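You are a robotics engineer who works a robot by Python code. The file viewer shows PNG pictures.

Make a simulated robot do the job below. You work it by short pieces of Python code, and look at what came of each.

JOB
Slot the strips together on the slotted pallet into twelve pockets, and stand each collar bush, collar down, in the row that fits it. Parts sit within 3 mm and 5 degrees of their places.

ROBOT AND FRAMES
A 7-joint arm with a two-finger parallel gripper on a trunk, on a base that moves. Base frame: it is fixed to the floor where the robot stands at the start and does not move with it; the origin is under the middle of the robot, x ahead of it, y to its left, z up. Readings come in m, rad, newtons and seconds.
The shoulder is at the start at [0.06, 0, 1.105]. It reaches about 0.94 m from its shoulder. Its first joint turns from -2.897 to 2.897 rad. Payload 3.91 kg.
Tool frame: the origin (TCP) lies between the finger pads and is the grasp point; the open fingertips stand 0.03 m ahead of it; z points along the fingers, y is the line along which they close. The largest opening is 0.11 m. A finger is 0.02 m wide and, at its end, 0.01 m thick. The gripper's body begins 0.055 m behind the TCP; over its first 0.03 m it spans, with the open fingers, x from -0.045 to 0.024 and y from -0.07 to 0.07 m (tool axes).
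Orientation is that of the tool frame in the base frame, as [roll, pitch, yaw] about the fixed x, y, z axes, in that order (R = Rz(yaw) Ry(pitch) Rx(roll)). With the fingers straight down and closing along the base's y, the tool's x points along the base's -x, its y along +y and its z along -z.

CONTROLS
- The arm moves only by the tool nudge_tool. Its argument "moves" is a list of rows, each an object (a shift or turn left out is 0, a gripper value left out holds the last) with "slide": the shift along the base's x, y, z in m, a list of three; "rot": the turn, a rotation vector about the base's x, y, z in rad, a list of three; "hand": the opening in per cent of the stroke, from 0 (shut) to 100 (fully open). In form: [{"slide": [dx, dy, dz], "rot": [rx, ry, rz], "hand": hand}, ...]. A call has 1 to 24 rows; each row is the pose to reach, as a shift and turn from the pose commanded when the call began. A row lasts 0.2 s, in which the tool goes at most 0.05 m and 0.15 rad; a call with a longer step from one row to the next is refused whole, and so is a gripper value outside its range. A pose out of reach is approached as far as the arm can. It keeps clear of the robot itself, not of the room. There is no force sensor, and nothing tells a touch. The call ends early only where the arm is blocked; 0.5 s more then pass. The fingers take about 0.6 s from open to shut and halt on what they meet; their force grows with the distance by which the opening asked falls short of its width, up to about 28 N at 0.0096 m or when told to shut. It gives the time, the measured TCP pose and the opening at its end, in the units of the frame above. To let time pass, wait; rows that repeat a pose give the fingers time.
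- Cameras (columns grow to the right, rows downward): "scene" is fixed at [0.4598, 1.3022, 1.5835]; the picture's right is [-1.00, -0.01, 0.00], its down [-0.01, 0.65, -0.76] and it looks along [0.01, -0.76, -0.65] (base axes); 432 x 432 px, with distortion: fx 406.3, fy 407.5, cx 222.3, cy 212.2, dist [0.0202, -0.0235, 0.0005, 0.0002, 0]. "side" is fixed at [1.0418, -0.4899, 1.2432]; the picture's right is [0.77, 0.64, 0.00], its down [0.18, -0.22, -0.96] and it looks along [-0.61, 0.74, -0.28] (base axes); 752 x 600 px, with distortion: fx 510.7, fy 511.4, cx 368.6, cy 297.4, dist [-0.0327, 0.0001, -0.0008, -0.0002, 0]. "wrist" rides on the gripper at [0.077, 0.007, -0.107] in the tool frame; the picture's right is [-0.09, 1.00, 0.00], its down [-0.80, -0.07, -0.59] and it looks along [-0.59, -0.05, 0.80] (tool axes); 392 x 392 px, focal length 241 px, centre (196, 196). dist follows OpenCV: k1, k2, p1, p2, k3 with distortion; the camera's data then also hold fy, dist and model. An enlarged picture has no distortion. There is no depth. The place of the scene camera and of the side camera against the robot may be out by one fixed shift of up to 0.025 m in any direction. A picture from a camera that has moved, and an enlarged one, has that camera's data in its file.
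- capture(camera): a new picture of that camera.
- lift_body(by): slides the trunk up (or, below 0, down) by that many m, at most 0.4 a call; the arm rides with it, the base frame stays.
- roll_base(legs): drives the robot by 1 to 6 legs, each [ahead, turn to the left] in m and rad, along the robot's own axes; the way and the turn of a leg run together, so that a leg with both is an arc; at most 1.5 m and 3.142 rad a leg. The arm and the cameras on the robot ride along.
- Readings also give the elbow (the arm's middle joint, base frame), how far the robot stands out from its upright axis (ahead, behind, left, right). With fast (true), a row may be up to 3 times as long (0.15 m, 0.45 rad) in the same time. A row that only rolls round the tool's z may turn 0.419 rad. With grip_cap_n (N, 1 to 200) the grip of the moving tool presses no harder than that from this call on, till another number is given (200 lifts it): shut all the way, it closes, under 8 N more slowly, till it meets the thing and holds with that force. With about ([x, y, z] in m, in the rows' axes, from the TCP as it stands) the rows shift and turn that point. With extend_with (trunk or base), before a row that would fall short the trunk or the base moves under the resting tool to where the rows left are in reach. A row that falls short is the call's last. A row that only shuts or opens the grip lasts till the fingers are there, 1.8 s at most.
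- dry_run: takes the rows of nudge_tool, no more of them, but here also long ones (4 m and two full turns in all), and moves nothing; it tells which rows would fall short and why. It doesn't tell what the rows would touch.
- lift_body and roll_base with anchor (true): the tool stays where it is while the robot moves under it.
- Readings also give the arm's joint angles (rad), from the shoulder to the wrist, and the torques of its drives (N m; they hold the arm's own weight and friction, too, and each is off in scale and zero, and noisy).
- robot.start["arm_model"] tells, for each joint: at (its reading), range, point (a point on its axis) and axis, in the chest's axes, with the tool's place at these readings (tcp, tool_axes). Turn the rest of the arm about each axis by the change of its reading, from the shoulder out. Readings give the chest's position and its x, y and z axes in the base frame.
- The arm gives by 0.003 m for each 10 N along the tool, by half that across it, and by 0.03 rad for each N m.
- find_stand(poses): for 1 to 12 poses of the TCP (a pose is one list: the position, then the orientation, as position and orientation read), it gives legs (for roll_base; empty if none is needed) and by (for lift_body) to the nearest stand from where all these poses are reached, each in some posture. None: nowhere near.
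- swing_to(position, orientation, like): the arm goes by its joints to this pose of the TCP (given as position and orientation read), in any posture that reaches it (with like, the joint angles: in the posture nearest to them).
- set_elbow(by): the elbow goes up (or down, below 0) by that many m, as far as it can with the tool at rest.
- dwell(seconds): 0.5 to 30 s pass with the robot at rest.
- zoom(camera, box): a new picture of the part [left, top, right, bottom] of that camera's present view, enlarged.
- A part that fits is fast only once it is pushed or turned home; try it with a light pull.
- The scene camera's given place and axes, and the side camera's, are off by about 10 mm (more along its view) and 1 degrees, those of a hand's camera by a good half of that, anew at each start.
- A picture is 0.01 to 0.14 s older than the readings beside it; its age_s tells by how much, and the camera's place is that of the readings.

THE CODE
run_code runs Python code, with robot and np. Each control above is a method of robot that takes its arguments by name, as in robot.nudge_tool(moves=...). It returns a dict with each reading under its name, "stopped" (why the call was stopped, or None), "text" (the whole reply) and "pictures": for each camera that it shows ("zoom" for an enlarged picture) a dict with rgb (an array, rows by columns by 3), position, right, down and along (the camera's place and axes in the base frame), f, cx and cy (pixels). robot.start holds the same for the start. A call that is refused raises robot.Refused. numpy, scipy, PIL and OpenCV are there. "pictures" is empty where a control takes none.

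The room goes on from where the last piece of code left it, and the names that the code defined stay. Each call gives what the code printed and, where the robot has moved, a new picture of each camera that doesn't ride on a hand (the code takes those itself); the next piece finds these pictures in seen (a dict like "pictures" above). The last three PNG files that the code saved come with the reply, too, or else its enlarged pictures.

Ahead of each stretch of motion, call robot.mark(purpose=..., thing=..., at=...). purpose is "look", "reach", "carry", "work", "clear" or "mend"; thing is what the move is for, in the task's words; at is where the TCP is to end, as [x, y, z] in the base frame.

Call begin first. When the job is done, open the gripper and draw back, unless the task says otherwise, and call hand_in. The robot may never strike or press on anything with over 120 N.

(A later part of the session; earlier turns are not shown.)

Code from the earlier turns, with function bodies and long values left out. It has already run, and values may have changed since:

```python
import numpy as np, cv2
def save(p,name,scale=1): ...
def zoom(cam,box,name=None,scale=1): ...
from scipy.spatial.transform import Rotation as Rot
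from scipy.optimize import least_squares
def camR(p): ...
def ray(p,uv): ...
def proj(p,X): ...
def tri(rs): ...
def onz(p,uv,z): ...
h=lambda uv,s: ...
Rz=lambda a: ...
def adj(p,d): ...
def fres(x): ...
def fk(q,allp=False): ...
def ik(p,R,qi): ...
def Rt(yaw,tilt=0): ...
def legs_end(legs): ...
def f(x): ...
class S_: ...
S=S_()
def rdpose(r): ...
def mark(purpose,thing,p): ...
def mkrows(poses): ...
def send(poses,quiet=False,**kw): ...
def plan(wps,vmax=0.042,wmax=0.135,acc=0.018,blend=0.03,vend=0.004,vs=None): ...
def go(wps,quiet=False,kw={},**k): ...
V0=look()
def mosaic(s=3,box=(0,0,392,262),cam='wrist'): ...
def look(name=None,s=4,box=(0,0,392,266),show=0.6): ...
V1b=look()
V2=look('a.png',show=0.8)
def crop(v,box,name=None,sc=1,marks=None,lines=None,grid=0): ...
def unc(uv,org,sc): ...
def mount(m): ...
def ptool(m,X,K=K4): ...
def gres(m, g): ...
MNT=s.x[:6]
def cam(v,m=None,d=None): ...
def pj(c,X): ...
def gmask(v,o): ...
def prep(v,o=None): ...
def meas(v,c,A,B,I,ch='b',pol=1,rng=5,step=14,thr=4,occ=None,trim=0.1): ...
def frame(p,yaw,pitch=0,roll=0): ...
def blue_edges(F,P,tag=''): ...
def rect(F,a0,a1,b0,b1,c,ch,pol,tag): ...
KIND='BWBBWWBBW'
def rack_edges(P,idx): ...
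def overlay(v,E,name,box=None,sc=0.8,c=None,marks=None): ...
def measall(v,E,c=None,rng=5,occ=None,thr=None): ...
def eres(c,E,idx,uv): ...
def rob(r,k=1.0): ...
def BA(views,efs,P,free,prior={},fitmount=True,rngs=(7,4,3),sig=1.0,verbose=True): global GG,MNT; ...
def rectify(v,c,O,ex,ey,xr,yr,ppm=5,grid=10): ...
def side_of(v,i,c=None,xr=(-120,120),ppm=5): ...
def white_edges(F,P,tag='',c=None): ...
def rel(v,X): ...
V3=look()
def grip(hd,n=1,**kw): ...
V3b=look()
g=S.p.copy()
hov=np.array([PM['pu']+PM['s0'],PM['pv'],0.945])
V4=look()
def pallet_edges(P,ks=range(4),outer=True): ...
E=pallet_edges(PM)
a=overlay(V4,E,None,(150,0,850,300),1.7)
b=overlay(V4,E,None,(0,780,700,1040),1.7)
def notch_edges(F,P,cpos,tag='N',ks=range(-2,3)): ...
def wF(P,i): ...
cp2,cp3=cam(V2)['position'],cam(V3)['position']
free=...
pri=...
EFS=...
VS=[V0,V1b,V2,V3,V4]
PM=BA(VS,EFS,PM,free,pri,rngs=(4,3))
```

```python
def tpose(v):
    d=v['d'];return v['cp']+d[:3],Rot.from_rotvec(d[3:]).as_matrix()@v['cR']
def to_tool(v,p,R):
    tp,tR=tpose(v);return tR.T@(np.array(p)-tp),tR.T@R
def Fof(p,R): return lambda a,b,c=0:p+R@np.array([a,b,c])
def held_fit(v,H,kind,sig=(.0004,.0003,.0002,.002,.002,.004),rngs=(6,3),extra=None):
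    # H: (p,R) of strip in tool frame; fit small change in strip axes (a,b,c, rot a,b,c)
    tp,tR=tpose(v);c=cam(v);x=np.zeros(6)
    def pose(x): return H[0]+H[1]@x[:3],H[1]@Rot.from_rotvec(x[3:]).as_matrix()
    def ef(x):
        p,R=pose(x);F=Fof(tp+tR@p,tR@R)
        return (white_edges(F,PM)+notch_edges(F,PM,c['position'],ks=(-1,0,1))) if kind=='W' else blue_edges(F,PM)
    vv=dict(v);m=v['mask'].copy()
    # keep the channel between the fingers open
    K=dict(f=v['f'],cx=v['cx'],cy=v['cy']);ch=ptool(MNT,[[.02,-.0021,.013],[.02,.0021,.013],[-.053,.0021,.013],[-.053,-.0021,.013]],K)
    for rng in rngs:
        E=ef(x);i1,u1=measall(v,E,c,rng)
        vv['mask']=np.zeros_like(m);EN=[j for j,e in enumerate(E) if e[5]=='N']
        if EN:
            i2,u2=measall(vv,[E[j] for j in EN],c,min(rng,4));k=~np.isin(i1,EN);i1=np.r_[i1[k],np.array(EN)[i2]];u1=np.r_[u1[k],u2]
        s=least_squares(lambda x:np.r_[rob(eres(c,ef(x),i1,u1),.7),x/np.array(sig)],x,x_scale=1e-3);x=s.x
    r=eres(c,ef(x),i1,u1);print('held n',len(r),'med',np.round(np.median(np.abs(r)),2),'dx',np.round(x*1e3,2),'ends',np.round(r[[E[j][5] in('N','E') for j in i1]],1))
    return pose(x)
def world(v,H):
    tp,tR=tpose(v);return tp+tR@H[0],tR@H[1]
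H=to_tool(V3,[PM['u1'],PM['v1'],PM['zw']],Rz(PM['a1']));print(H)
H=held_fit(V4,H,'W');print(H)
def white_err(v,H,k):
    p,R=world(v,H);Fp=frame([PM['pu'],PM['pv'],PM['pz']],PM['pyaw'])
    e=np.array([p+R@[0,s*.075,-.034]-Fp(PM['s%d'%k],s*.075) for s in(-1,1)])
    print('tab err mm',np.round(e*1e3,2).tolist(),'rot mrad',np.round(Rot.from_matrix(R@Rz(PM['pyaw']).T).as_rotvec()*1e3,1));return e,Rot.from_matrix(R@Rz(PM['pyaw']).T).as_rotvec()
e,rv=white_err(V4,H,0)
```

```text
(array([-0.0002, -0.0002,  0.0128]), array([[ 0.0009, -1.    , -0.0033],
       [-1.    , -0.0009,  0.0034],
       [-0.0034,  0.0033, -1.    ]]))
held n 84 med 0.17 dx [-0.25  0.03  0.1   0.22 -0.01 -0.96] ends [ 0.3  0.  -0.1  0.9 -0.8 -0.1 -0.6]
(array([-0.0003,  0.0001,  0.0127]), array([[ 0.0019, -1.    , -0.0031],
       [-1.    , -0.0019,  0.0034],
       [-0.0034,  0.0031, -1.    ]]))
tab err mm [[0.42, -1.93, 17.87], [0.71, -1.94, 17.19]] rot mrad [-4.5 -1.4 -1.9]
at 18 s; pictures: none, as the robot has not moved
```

```python
def cmd_for(v,H,p,R,rg=1.0):
    """commanded pose that brings the held part (H in tool frame) to p,R, given the errors seen in view v"""
    tp,tR=tpose(v);cp,cR=world(v,H)
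    dR=Rot.from_rotvec(Rot.from_matrix(R@cR.T).as_rotvec()*rg).as_matrix()
    nR=dR@tR;np_=np.array(p)-nR@H[0]
    return v['cp']+(np_-tp),dR@v['cR']
def wseat(k,dz=0): return frame([PM['pu'],PM['pv'],PM['pz']],PM['pyaw'])(PM['s%d'%k],0,0.026+dz),Rz(PM['pyaw'])
p,R=cmd_for(V4,H,*wseat(0,0.0105),rg=0.7)
go([(p,R,0)],vmax=0.01)
V5=look();prep(V5);V5['d']=V4['d'].copy()
BA([V5],[lambda P:pallet_edges(P,[1,2,3])],PM,[],fitmount=False,rngs=(10,5,3))
H=held_fit(V5,H,'W');e,rv=white_err(V5,H,0)
_=overlay(V5,pallet_edges(PM),'a.png',sc=0.6)
Zs=zoom('side',[405,270,475,330],'b.png',1)
```

```text
t 18.4 n 2 cmd [0.4978 0.4195 0.93  ] err mm [-0.3 -1.4  0.7] mrad [0.8 0.6 4.9] open 0.0036 q [-0.59  0.32  0.08  2.49 -0.07  0.33 -0.85] trunk [-0.55, 0.06]  

n 129 med 0.12 d [-1.07 -0.74  0.69  3.17  0.59  6.07]
held n 84 med 0.17 dx [-0.    0.    0.02  0.43  0.    0.3 ] ends [ 0.2  0.  -0.1  1.  -0.7  0.  -0.4]
tab err mm [[-0.17, -0.27, 2.65], [-1.15, -0.27, 3.2]] rot mrad [ 3.7 -1.8  6.6]
at 18 s; pictures: scene, side, a.png, b.png
```

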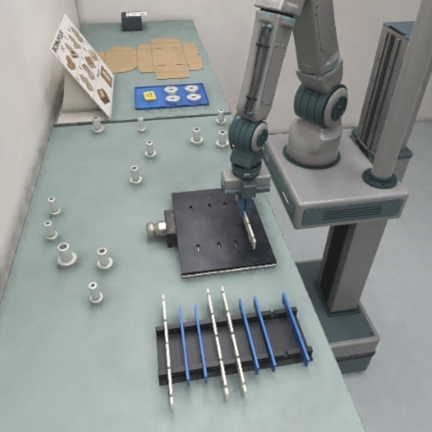

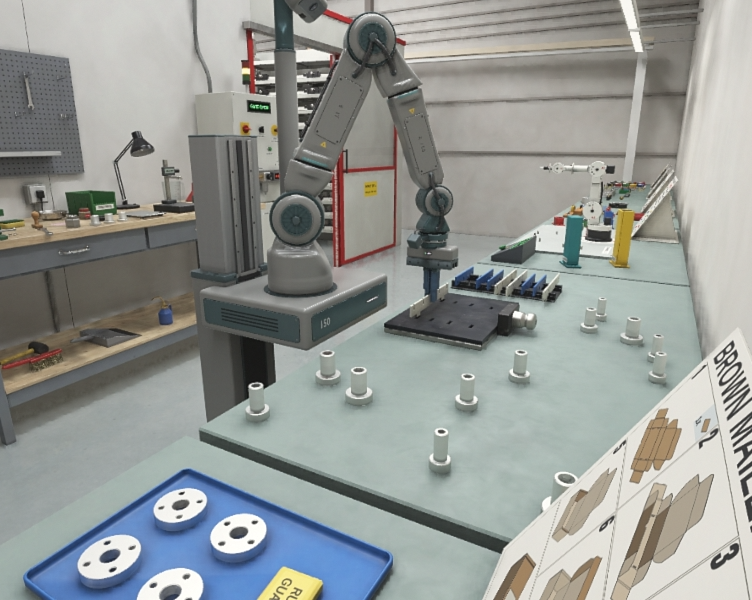

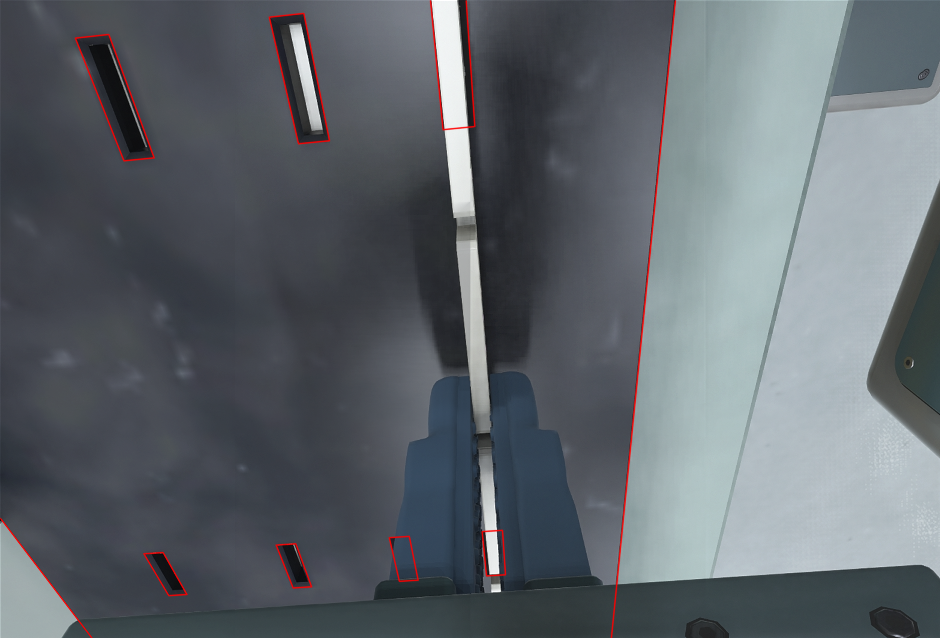

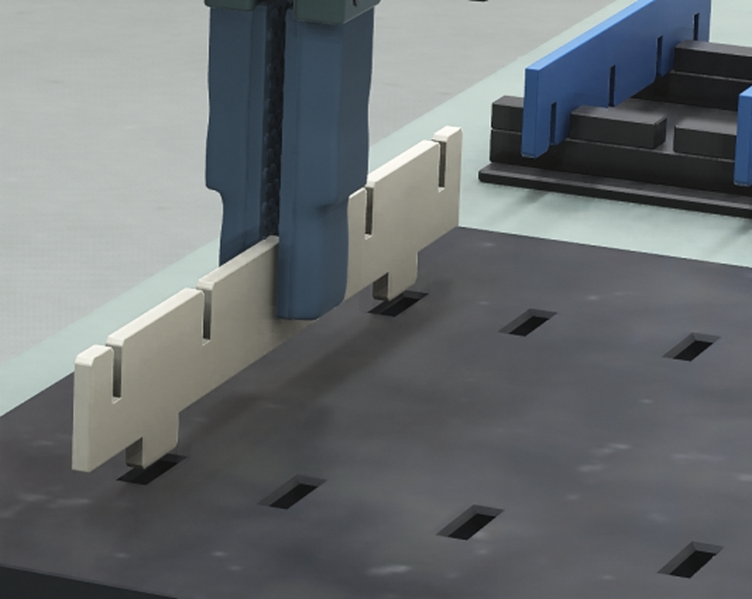

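```python
p,R=cmd_for(V5,H,*wseat(0,-0.0006),rg=0.5)
p1=np.r_[p[:2],S.p[2]-0.002]
send([(p1,R,0),((p1+p)/2,R,0),(p,R,0)])
V6=look();prep(V6);V6['d']=V5['d'].copy()
BA([V6],[lambda P:pallet_edges(P,[1,2,3])],PM,[],fitmount=False,rngs=(10,5,3))
H=held_fit(V6,H,'W');e,rv=white_err(V6,H,0)
print(S.r['joint torques'],S.log[-2][2]['joint torques'])
Zs=zoom('side',[405,270,475,330],'b.png',1)
```

```text
t 19.2 n 3 cmd [0.4985 0.4199 0.9184] err mm [-0.6 -0.3  1.1] mrad [ 3.7 -1.3  0.2] open 0.0036 q [-0.59  0.35  0.08  2.49 -0.08  0.29 -0.83] trunk [-0.55, 0.06]  

n 120 med 0.1 d [-0.88 -0.81  1.45  4.42 -0.07  1.56]
held n 84 med 0.2 dx [ 0.05  0.03 -0.05  0.56  0.02  1.12] ends [ 0.2 -0.1 -0.   1.  -0.8  0.2 -0.4]
tab err mm [[0.29, 0.11, -8.17], [0.31, 0.11, -7.62]] rot mrad [ 3.7 -1.5 -0.1]
[-0.61, -11.02, -0.24, -3.2, -0.08, -0.09, 0.18] [0.31, -11.21, 0.52, -3.84, 0.09, 0.03, 0.0]
at 19 s; pictures: scene, side, b.png
```

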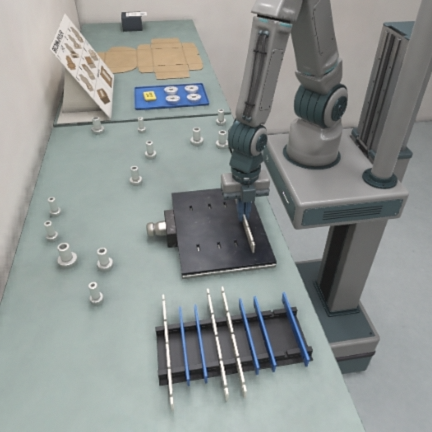

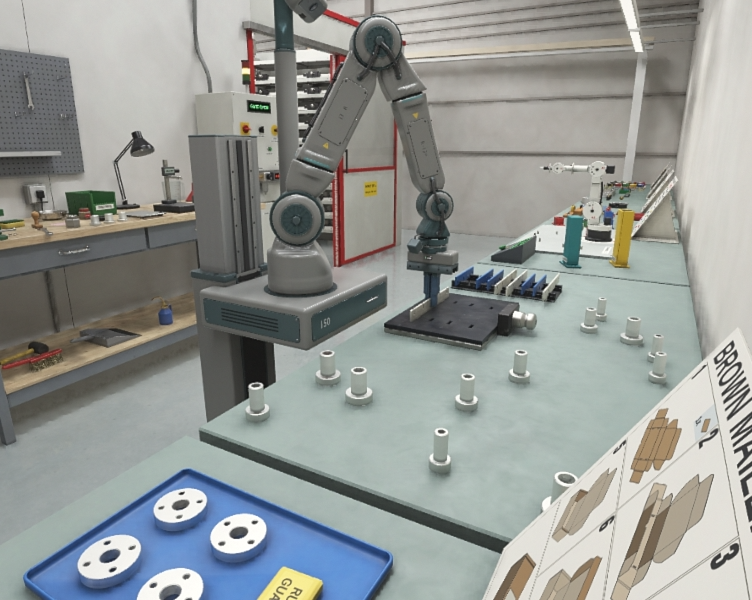

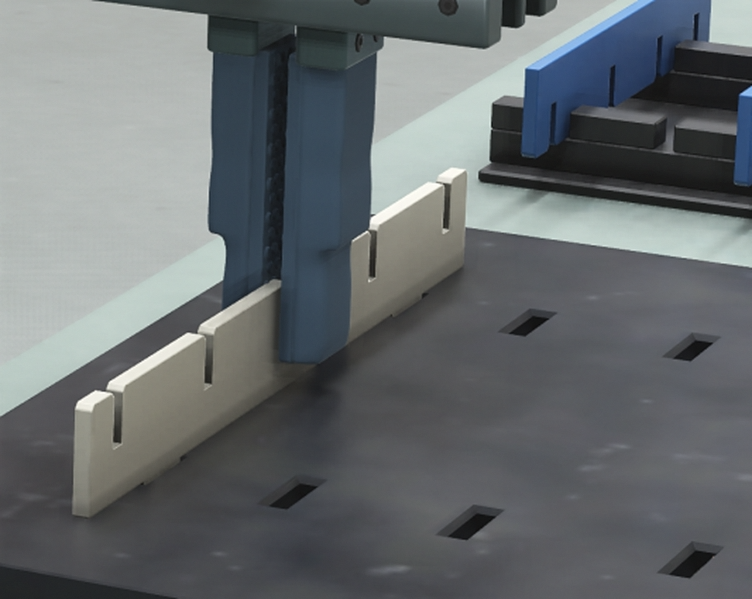

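```python
OP=17
for i in (4,5,8): PM['v%d'%i]=PM['v1']-0.0001
PM['a8']=0.003;PM['u8']=0.7140
INR=[0,2,3,4,5,6,7,8]
def release(thing,hd=OP):
    mark('clear',thing,S.p+[0,0,0.04]);grip(hd,quiet=True)
def to_rack(i,thing,yaw=np.pi/2,off=0.,zt=0.96):
    tgt=np.array([PM['u%d'%i]-0.0002,PM['v%d'%i]+off+0.0002,PM['zw']+0.013]);R=Rt(yaw+PM['a%d'%i]*0.5)
    mark('reach',thing,tgt);p=S.p.copy()
    go([([p[0],p[1],zt],S.R,OP),([tgt[0],tgt[1],zt],R,OP),(tgt,R,OP)],vs=[0.025,None,0.02],blend=0.025)
    v=look();prep(v);v['d']=np.zeros(6);cp=cam(v)['position']
    near=[j for j in INR if abs(j-i)<=3]
    BA([v],[lambda P:rack_edges(P,near)+(notch_edges(wF(P,i),P,cp) if KIND[i]=='W' else [])],PM,[],fitmount=False,rngs=(12,6,3))
    H=to_tool(v,[PM['u%d'%i],PM['v%d'%i],PM['zw']],Rz(PM['a%d'%i]));print('H',H[0]*1e3)
    return v,H
release('first white strip')
Vg,H=to_rack(4,'second white strip')
_=overlay(Vg,rack_edges(PM,INR),'a.png',sc=0.6)
Zs=zoom('side',[405,270,475,330],'b.png',1)
```

```text
t 23.1 n 14 cmd [0.5901 0.749  0.9119] err mm [ 0.1 -0.2  1.1] mrad [ 3.   0.6 -2.9] open 0.0185 q [-0.96  0.9   0.06  1.37 -0.06  0.88 -0.53] trunk [-0.55, 0.06]  

n 450 med 0.23 d [-0.44 -0.69  0.15  2.8   5.9   1.41]
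H [-0.4485 -0.7198 13.1507]
at 23 s; pictures: scene, side, a.png, b.png
```

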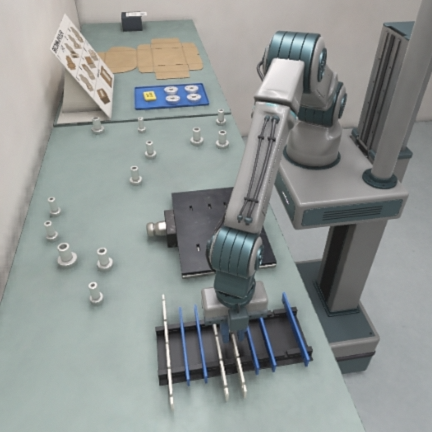

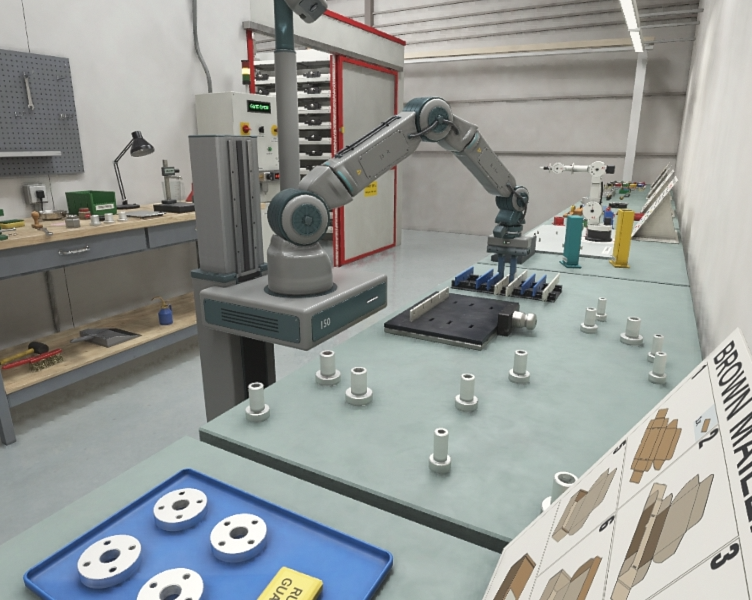

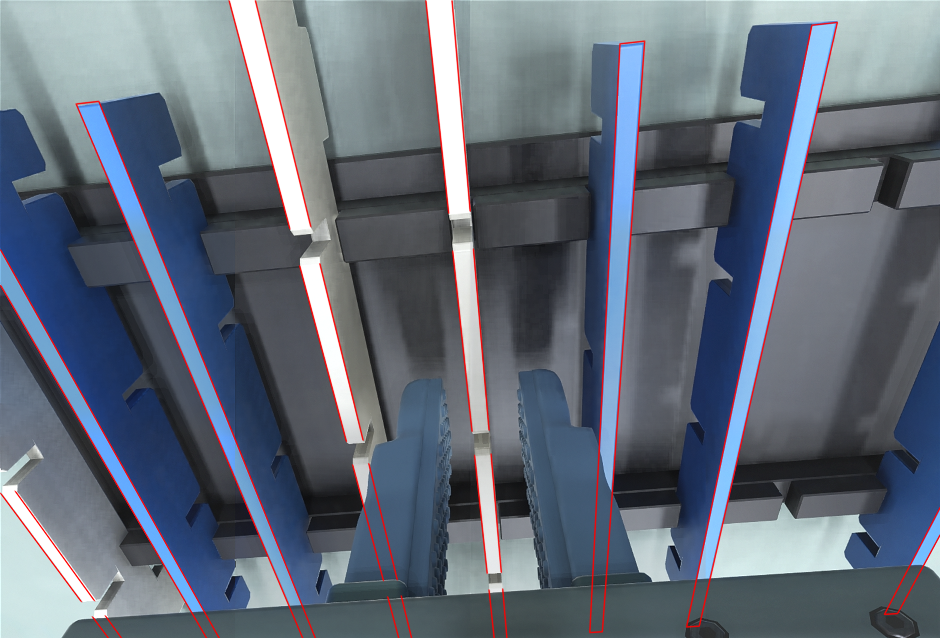

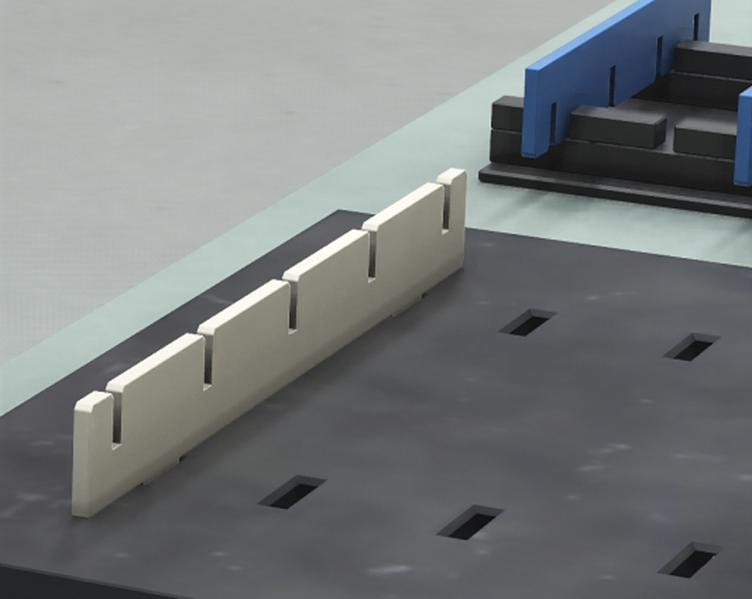

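```python
PLW=[0]
for k in range(4): PM['wu%d'%k]=0.;PM['wv%d'%k]=0.;PM['wa%d'%k]=0.
PM['hw']=0.026
def pwF(P,k): return frame(frame([P['pu'],P['pv'],P['pz']],P['pyaw'])(P['s%d'%k]+P['wu%d'%k],P['wv%d'%k],P['hw']),P['pyaw']+P['wa%d'%k])
def side_notch(F,P,cpos,ks=range(-2,3)):
    E=[];sx=np.sign((cpos-F(0,0))@(F(1,0)-F(0,0)));a=sx*P['tw']/2
    for k in ks:
        for s in(-1,1):
            b=k*P['pitch']+s*P['nw']/2
            E.append((F(a,b,-0.002),F(a,b,-0.008),F(a,b+s*.01,-.005),'g',0,'SN'))
    return E
def placed_white(P,cpos,ks=None):
    E=[]
    for k in (PLW if ks is None else ks):
        F=pwF(P,k);E+=white_edges(F,P,'pw')+side_notch(F,P,cpos)
    return E
def carry_white(i,k,H,thing):
    grip(0,quiet=True);INR.remove(i);g=S.p.copy()
    H=(np.array([H[0][0],0.0001,H[0][2]]),H[1])
    p,R=wseat(k,0.013);R=Rt(np.pi/2+PM['pyaw']-0.002);hov=p-R@H[0]+[0.0004,0.0006,-0.0005]
    mark('carry',thing,hov-[0,0,0.013])
    go([([g[0],g[1],0.972],S.R,0),([hov[0],hov[1],0.972],R,0),(hov,R,0)],vs=[0.02,None,0.018],blend=0.018)
    return H
def see_white(k,H,d0=None,name=None):
    v=look();prep(v);v['d']=np.zeros(6) if d0 is None else d0.copy();cp=cam(v)['position']
    ef=lambda P:pallet_edges(P,[j for j in range(4) if j not in PLW and j!=k])+placed_white(P,cp)
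    BA([v],[ef],PM,[],fitmount=False,rngs=(12,6,3))
    E=ef(PM);i,u=BA.Ms[0];r=eres(cam(v),E,i,u);print('SN',np.round(r[[E[j][5]=='SN' for j in i]],1))
    H=held_fit(v,H,'W');white_err(v,H,k)
    if name: overlay(v,E,name,sc=0.6,marks=u)
    return v,H
H=carry_white(4,1,H,'second white strip')
Vh,H=see_white(1,H,name='a.png')
```

```text
t 27.1 n 15 cmd [0.5319 0.4196 0.9327] err mm [ 0.9 -1.2 -0.3] mrad [-3.   1.6 -0. ] open 0.0034 q [-0.54  0.35  0.07  2.41 -0.07  0.39 -0.9 ] trunk [-0.55, 0.06]  

n 226 med 0.2 d [-1.15 -0.71  0.69 -1.61  0.1   3.02]
SN [ 2.3  1.4 -0.4  0.1]
held n 84 med 0.17 dx [-0.    0.08 -0.13 -0.29  0.01 -0.97] ends [ 0.1 -0.6 -0.6  2.8  0.9  2.6  2. ]
tab err mm [[-0.58, -0.22, 5.41], [-0.54, -0.22, 4.7]] rot mrad [-4.7 -5.8 -0.2]
at 27 s; pictures: scene, side, a.png
```

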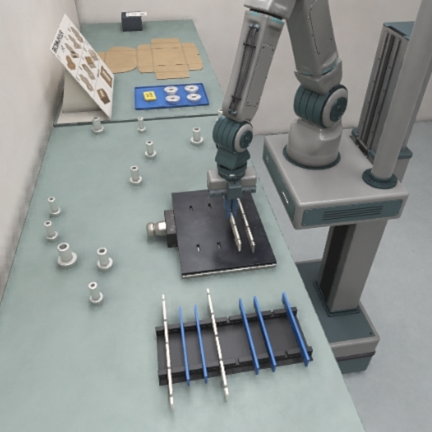

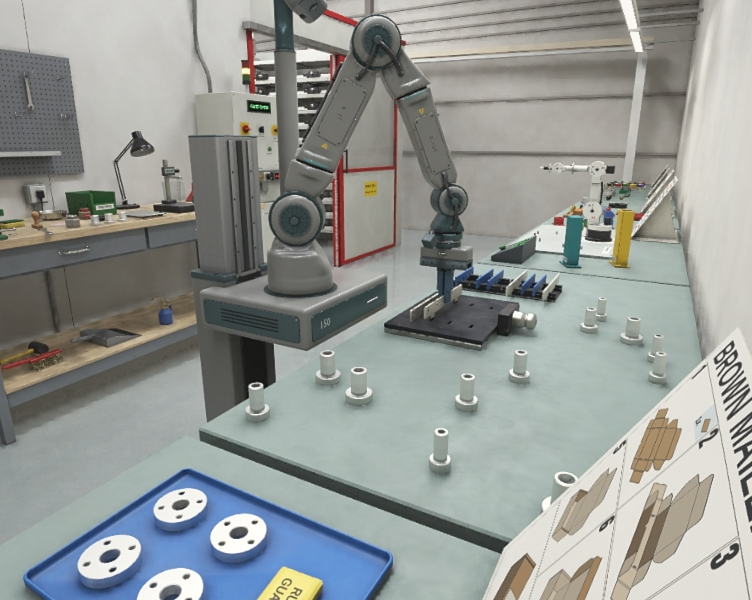

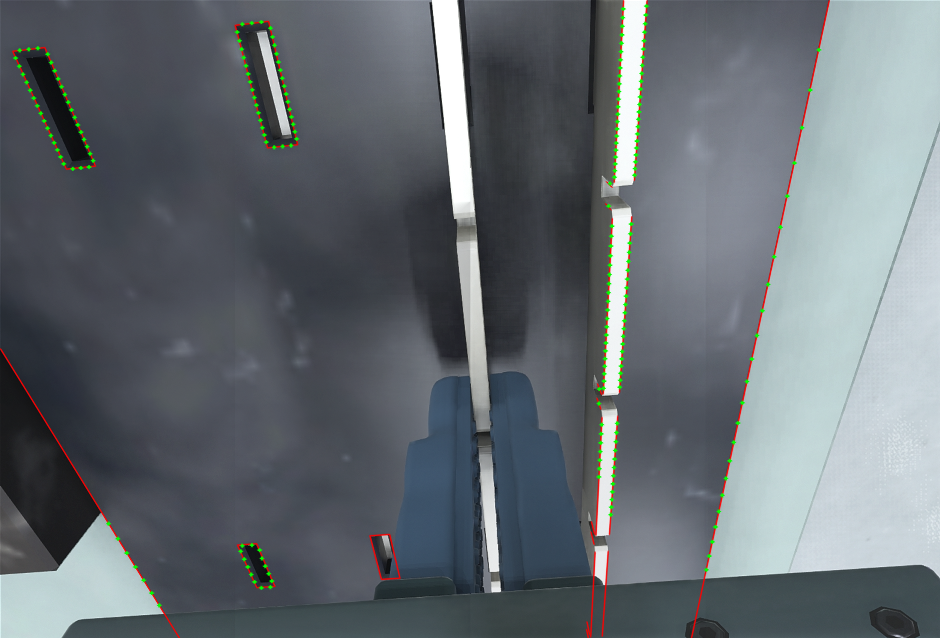

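```python
def hcrop(v,H=None):
    L=[]
    if H is not None:
        p,R=world(v,H);c=cam(v);F=Fof(p,R);L=[tuple(pj(c,[e[0],e[1]])) for e in notch_edges(F,PM,c['position'],ks=(-1,0,1))]
    return np.vstack([crop(v,b,sc=3,lines=L) for b in [(740,330,820,420),(765,700,845,770),(785,930,865,1000)]])
save(np.hstack([hcrop(V5),hcrop(Vg),hcrop(Vh),hcrop(Vh,H)]),'a.png')
```

```text
at 27 s; pictures: a.png
```

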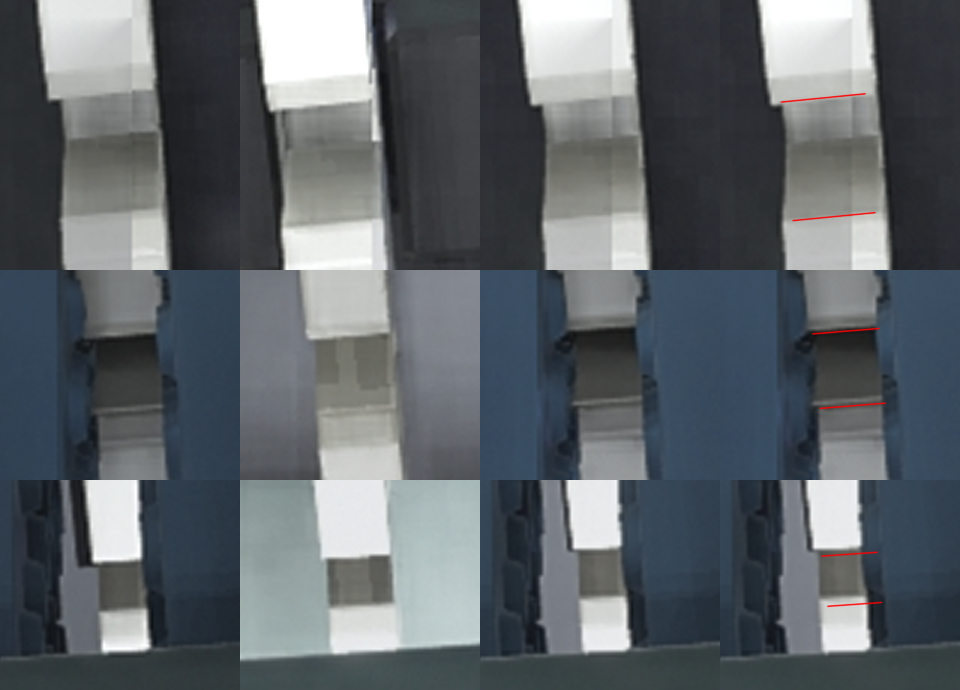

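```python
held_fit.__defaults__=((.0005,.0005,.0005,.004,.002,.004),(6,3),None)
H=held_fit(Vh,H,'W');white_err(Vh,H,1)
def insert(v,H,seat,rg=0.4):
    p,R=cmd_for(v,H,*seat,rg=rg);z0=S.p[2];n=max(3,int(np.ceil((z0-p[2])/0.0052)))
    send([(np.r_[p[:2],z0+(p[2]-z0)*f],R,0) for f in np.r_[0.15,np.linspace(0.15,1,n+1)[1:]]])
insert(Vh,H,wseat(1,-0.0007))
Vi,H=see_white(1,H,Vh['d'])
Zs=zoom('side',[405,270,485,335],'b.png',1)
```

```text
held n 85 med 0.15 dx [ 0.01  0.13 -0.5  -1.57  0.   -0.05] ends [ 0.2 -0.3 -0.3  1.6 -0.2  0.6  0.1]
tab err mm [[-0.56, -0.14, 5.02], [-0.52, -0.14, 4.08]] rot mrad [-6.3 -5.8 -0.3]
t 28.2 n 4 cmd [0.5326 0.4195 0.9195] err mm [-1.5 -1.4  2.1] mrad [-0.5 -0.7  0.9] open 0.0034 q [-0.55  0.39  0.05  2.41 -0.04  0.35 -0.93] trunk [-0.55, 0.06]  

n 222 med 0.14 d [-1.09 -0.89  2.07  1.55 -1.1   3.52]
SN [ 2.5  0.5 -0.2  0.1]
held n 85 med 0.17 dx [ 0.05  0.11 -0.27  1.63  0.01  0.3 ] ends [ 0.2 -0.1 -0.1  1.2 -0.6  0.3 -0.4]
tab err mm [[0.34, 0.01, -7.65], [0.24, 0.01, -7.5]] rot mrad [ 1.  -4.6  0.6]
at 28 s; pictures: scene, side, b.png
```

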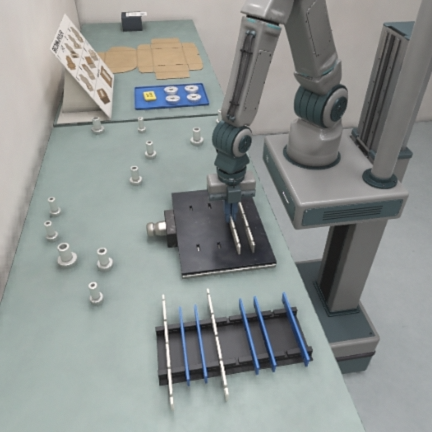

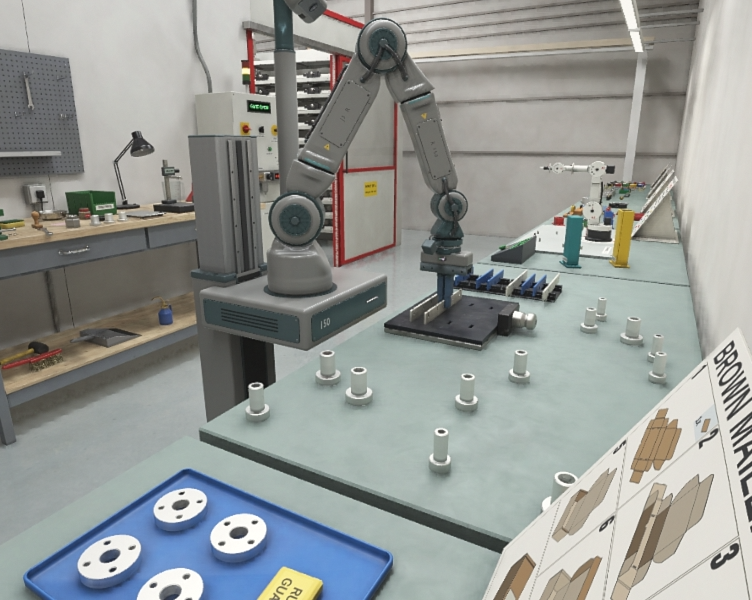

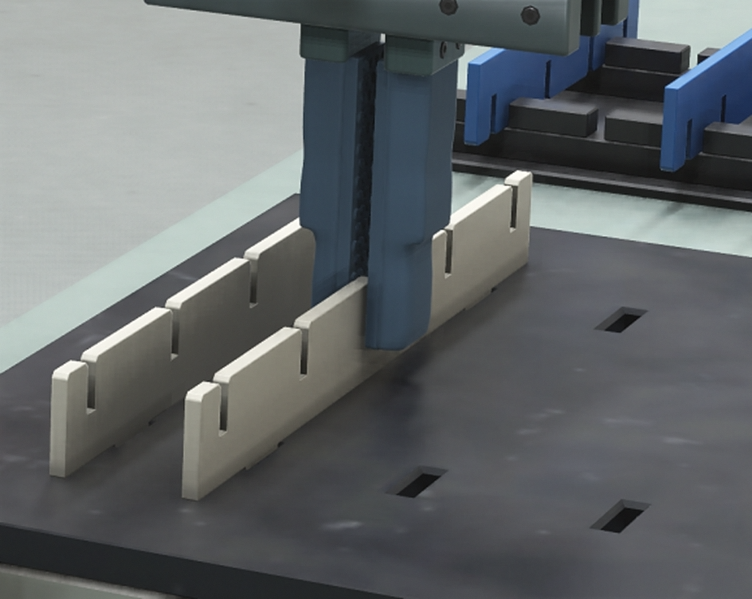

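```python
PLW.append(1)
release('second white strip')
Vg,H=to_rack(5,'third white strip')
assert abs(H[0][1])<0.0015 and abs(H[0][0])<0.003
H=carry_white(5,2,H,'third white strip')
Vh,H=see_white(2,H,name='a.png')
```

```text
t 32.2 n 14 cmd [0.621  0.749  0.9119] err mm [-1.2 -0.9 -2. ] mrad [ 2.   1.6 -3.4] open 0.0182 q [-0.92  0.94  0.07  1.28 -0.07  0.92 -0.57] trunk [-0.55, 0.06]  

n 420 med 0.42 d [-0.63 -1.09 -1.11  4.33  5.63  1.7 ]
H [-0.8374 -0.9026 11.8867]
t 36.3 n 15 cmd [0.574  0.4192 0.9315] err mm [-0.1 -1.2  0.2] mrad [-3.   1.6  3. ] open 0.0033 q [-0.48  0.41  0.06  2.3  -0.06  0.44 -0.98] trunk [-0.55, 0.06]  

n 312 med 0.19 d [-0.49 -0.98  0.78 -1.11  1.14  5.44]
SN [ 0.2  0.1  0.8 -0.4  0.4 -0.   0.3 -1.3 -1.  -0.3]
held n 86 med 0.15 dx [ 0.02 -0.43  0.25  0.24 -0.01 -1.86] ends [ 0.5  0.4 -0.1 -0.2  1.4 -0.5  0.1 -0.3]
tab err mm [[0.18, -0.99, 5.93], [-0.05, -1.0, 5.15]] rot mrad [-5.2 -4.5  1.5]
at 36 s; pictures: scene, side, a.png
```

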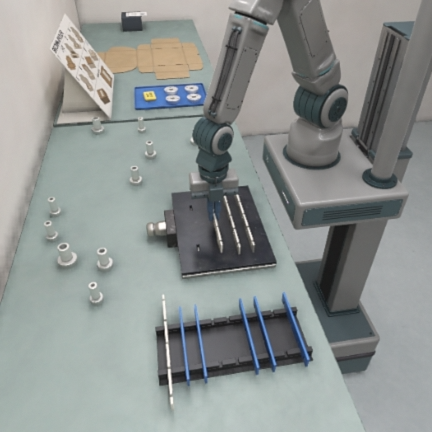

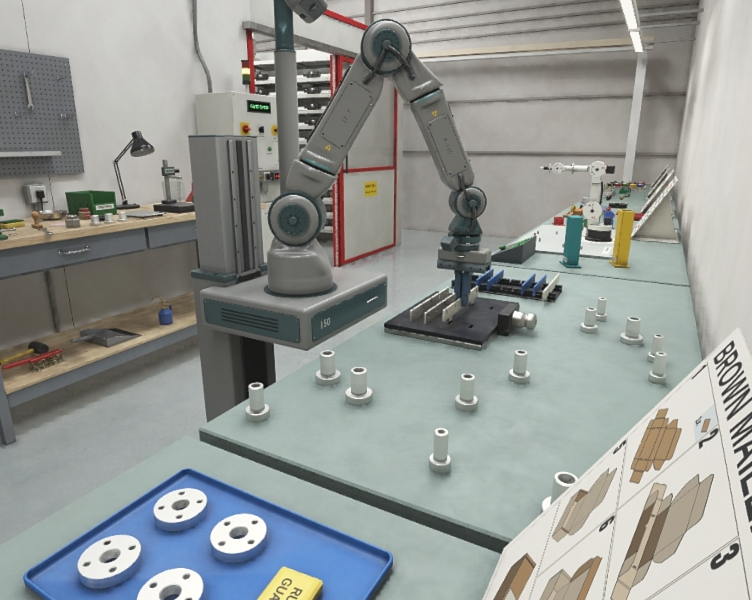

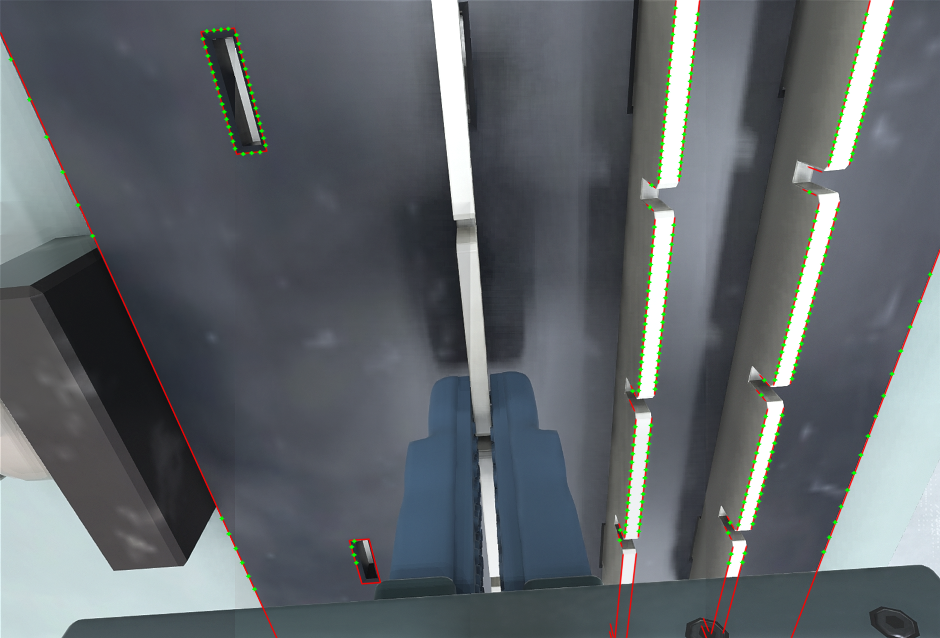

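```python
insert(Vh,H,wseat(2,-0.0005))
Vi,H=see_white(2,H,Vh['d'])
Zs=zoom('side',[405,270,495,340],'b.png',1)
```

```text
t 37.5 n 4 cmd [0.5741 0.42   0.9174] err mm [ 0.  -0.6  0.8] mrad [-5.1 -0.2  1.6] open 0.0033 q [-0.49  0.45  0.06  2.3  -0.06  0.4  -0.98] trunk [-0.55, 0.06]  

n 309 med 0.25 d [-0.52 -0.96  2.01 -1.45 -1.1   5.71]
SN [ 0.3  1.  -0.3  0.4  0.  -1.1 -1.1]
held n 85 med 0.11 dx [ 0.02 -0.1   0.18  0.14 -0.01 -0.14] ends [ 0.4  0.4 -0.3 -0.3  1.6 -0.3  0.2 -0.4]
tab err mm [[0.26, -0.2, -6.85], [0.11, -0.2, -7.34]] rot mrad [-3.3 -4.9  1. ]
at 38 s; pictures: scene, side, b.png
```

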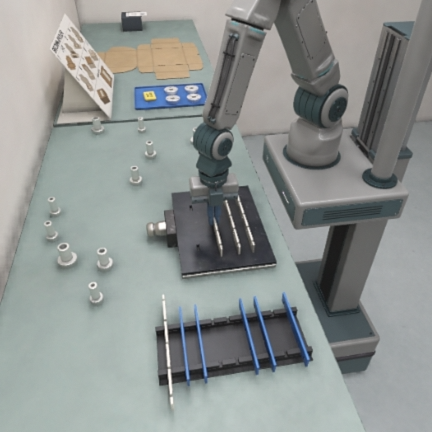

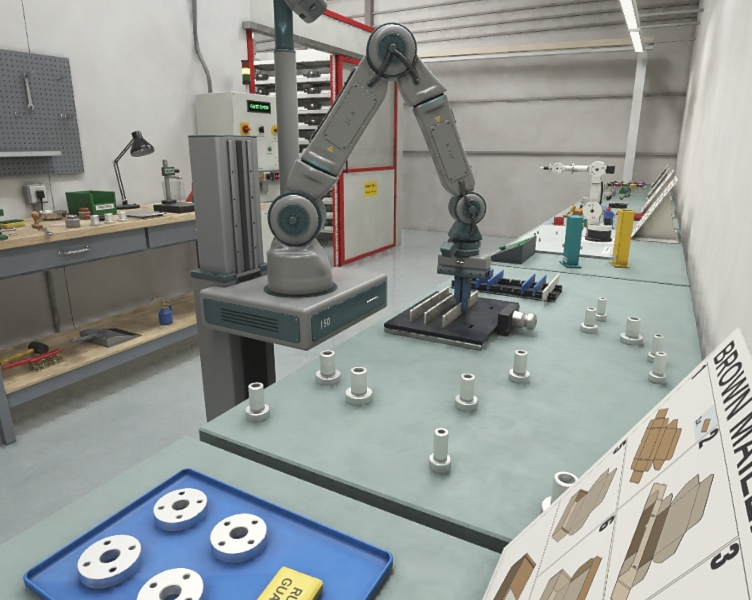

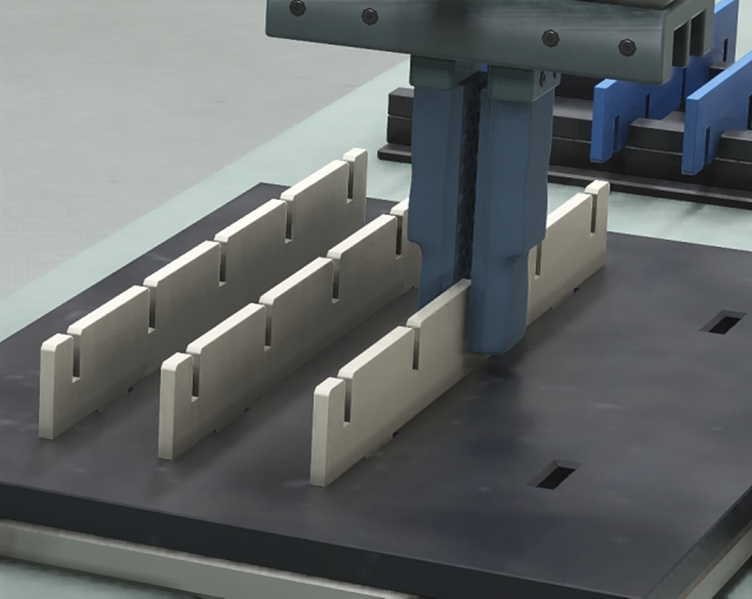

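```python
Vg4=S.views[-6];print(Vg4['cp'],Vg['cp'])
fr=[k+str(i) for i in (6,7,8) for k in 'ua']+['v6','v7']
PM=BA([V2,Vg4,Vg],[lambda P:rack_edges(P,range(9)),lambda P:rack_edges(P,[2,3,4,5,6,7,8]),lambda P:rack_edges(P,[2,3,5,6,7,8])],PM,fr,fitmount=False,rngs=(6,3))
PLW.append(2)
release('third white strip')
Vg,H=to_rack(8,'fourth white strip')
_=overlay(Vg,rack_edges(PM,INR),'a.png',sc=0.6)
Zs=zoom('side',[405,270,495,340],'b.png',1)
```

```text
[0.5901 0.749  0.9119] [0.621  0.749  0.9119]
u6=652.13(0.03) a6=4.08(0.52) u7=682.99(0.05) a7=5.25(0.63) u8=713.85(0.10) a8=6.47(0.86) v6=749.45(0.06) v7=749.24(0.09)
n 601 med 0.15 d [ 0.46  0.12 -0.17  2.02  3.7   1.73]
n 475 med 0.26 d [-0.48 -0.63  0.2   2.49  4.09  1.49]
n 418 med 0.18 d [-0.6  -0.57 -1.17  1.37  6.78  2.64]
t 41.4 n 14 cmd [0.7136 0.749  0.9119] err mm [-0.1 -1.5  0.8] mrad [-4.   1.6 -5. ] open 0.0185 q [-0.82  1.12  0.08  0.91 -0.08  1.12 -0.69] trunk [-0.55, 0.06]  

n 233 med 0.25 d [-0.99 -0.75 -0.15 -1.51  2.38  4.65]
H [-0.5627 -1.2218 12.848 ]
at 41 s; pictures: scene, side, a.png, b.png
```

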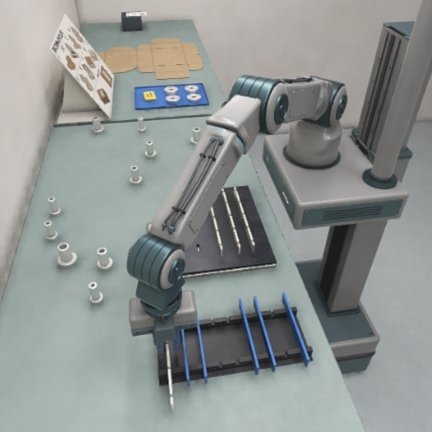

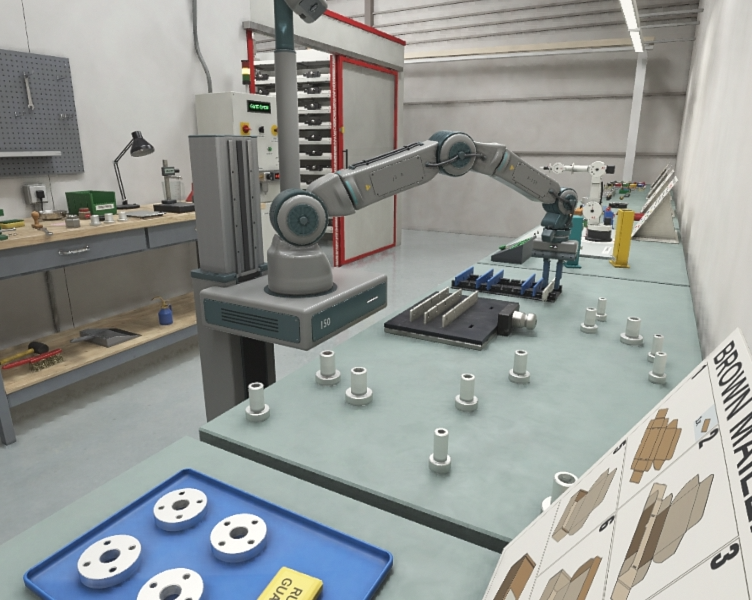

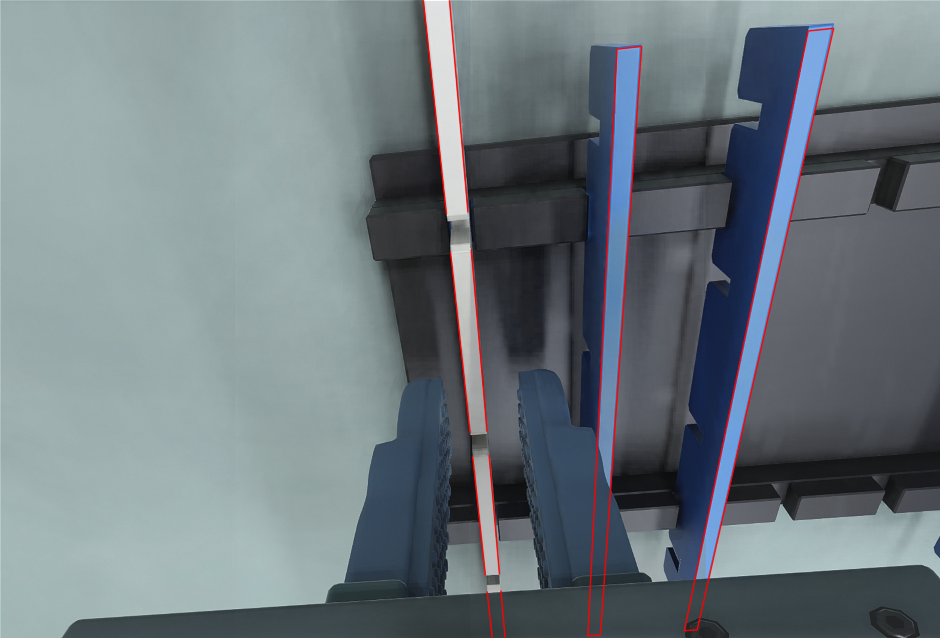

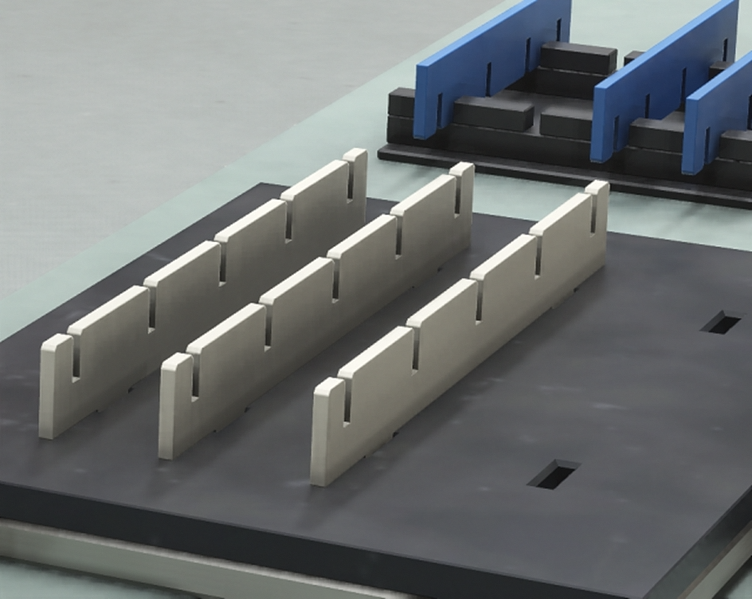

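```python
def grip_centred(H):
    dy=H[0][1] if abs(H[0][1])>0.0005 else 0.
    send([(S.p+S.R[:,1]*dy,S.R,0)]+([(S.p+S.R[:,1]*dy,S.R,0)] if dy else []),quiet=True)
def carry_white(i,k,H,thing):
    grip_centred(H);INR.remove(i);g=S.p.copy()
    H=(np.array([H[0][0],0.0001,H[0][2]]),H[1])
    p,R=wseat(k,0.013);R=Rt(np.pi/2+PM['pyaw']-0.002);hov=p-R@H[0]+[0.0005,0.001,-0.0005]
    mark('carry',thing,hov-[0,0,0.013])
    go([([g[0],g[1],0.972],S.R,0),([hov[0],hov[1],0.972],R,0),(hov,R,0)],vs=[0.02,None,0.018],blend=0.018)
    return H
H=carry_white(8,3,H,'fourth white strip')
Vh,H=see_white(3,H,name='a.png')
Zs=zoom('side',[425,265,515,335],'b.png',1)
```

```text
t 45.3 n 15 cmd [0.6243 0.4198 0.9324] err mm [ 0.8 -1.3 -0.5] mrad [-4.   1.6  1. ] open 0.0036 q [-0.45  0.48  0.03  2.15 -0.03  0.51 -1.07] trunk [-0.55, 0.06]  

n 254 med 0.27 d [-0.24 -0.78  0.14  0.83  4.87  5.07]
SN [-0.2 -0.3  2.7  0.4  0.3  2.5  0.1 -1.1 -0.7 -1.4 -0.7  0.2 -0.  -1.2 -0.9 -0.5]
held n 84 med 0.17 dx [ 0.01  0.02 -0.   -0.47 -0.    0.04] ends [ 0.6 -0.2 -0.2  1.2 -0.6  0.3 -0.2]
tab err mm [[0.24, 0.32, 4.5], [-0.01, 0.32, 4.77]] rot mrad [1.8 2.5 1.7]
at 45 s; pictures: scene, side, a.png, b.png
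```

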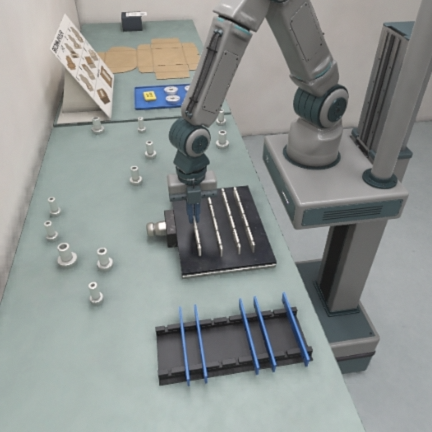

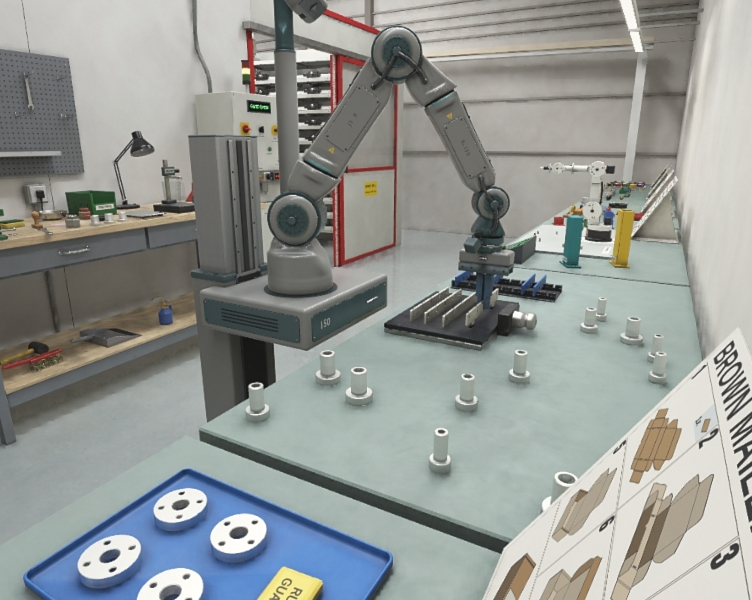

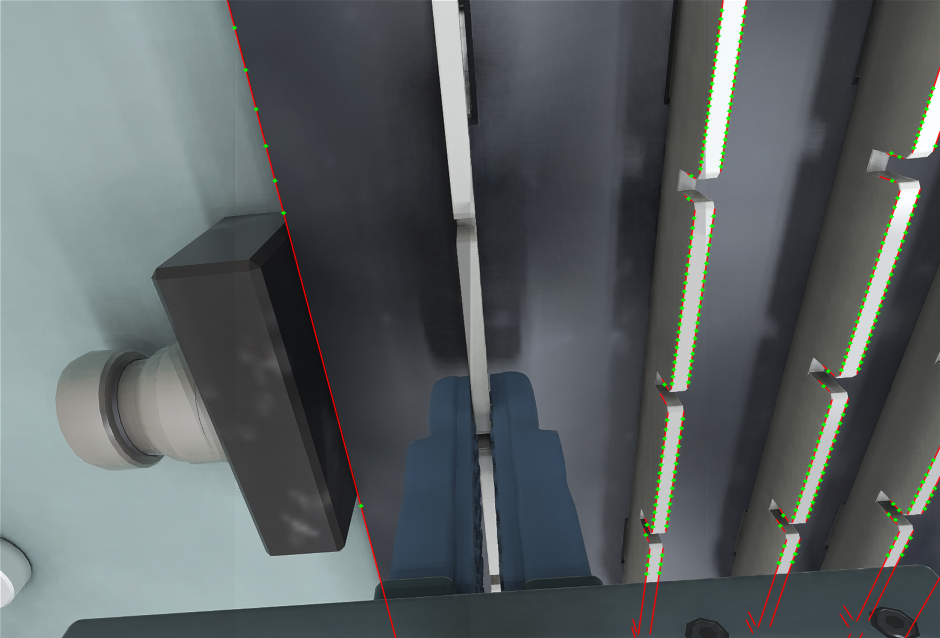

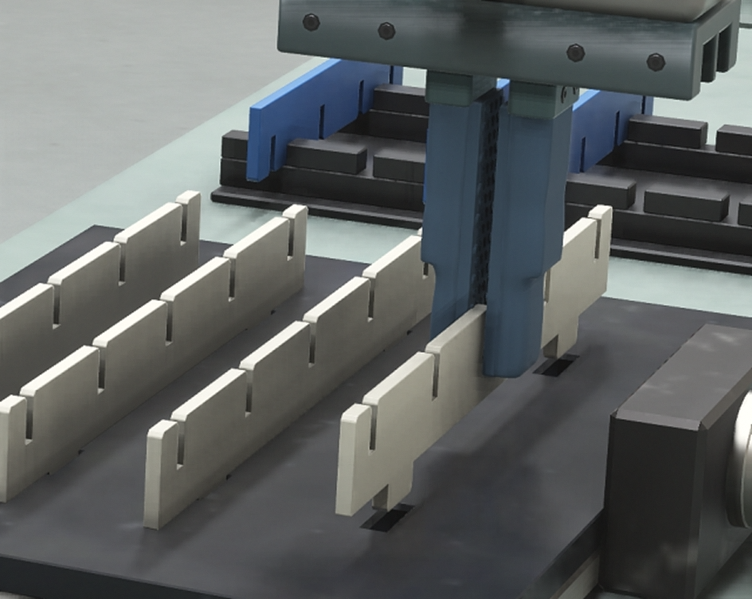

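```python
insert(Vh,H,wseat(3,-0.0005))
Vi,H=see_white(3,H,Vh['d'])
Zs=zoom('side',[425,265,515,335],'b.png',1)
# blue strips: slot places along v in the rack, from earlier views
save(np.vstack([side_of(Vg,6,xr=(-85,85),ppm=7),side_of(Vg,7,xr=(-85,85),ppm=7),side_of(Vg4,2,xr=(-85,85),ppm=7),side_of(Vg4,3,xr=(-85,85),ppm=7)]),'a.png')
```

```text
t 46.5 n 4 cmd [0.6241 0.4196 0.9193] err mm [-1.  -0.7  1.2] mrad [-3.3  2.6  1.7] open 0.0036 q [-0.45  0.51  0.03  2.16 -0.03  0.48 -1.07] trunk [-0.55, 0.06]  

n 223 med 0.32 d [-0.93 -0.96  1.    1.28  5.38  5.52]
SN [-0.  -0.2  0.5  0.7  0.4  0.4  0.1  0.2 -1.2 -1.2 -0.6 -1.5 -1.4 -0.7 -0.7  0.  -1.  -0.9 -0.3]
held n 85 med 0.15 dx [ 0.02 -0.05  0.14 -1.53 -0.01 -0.53] ends [ 0.4 -0.1 -0.2  1.4 -0.4  0.4 -0.2]
tab err mm [[-0.67, -0.23, -7.5], [-0.81, -0.23, -7.5]] rot mrad [0.  2.  0.9]
at 47 s; pictures: scene, side, b.png, a.png
```

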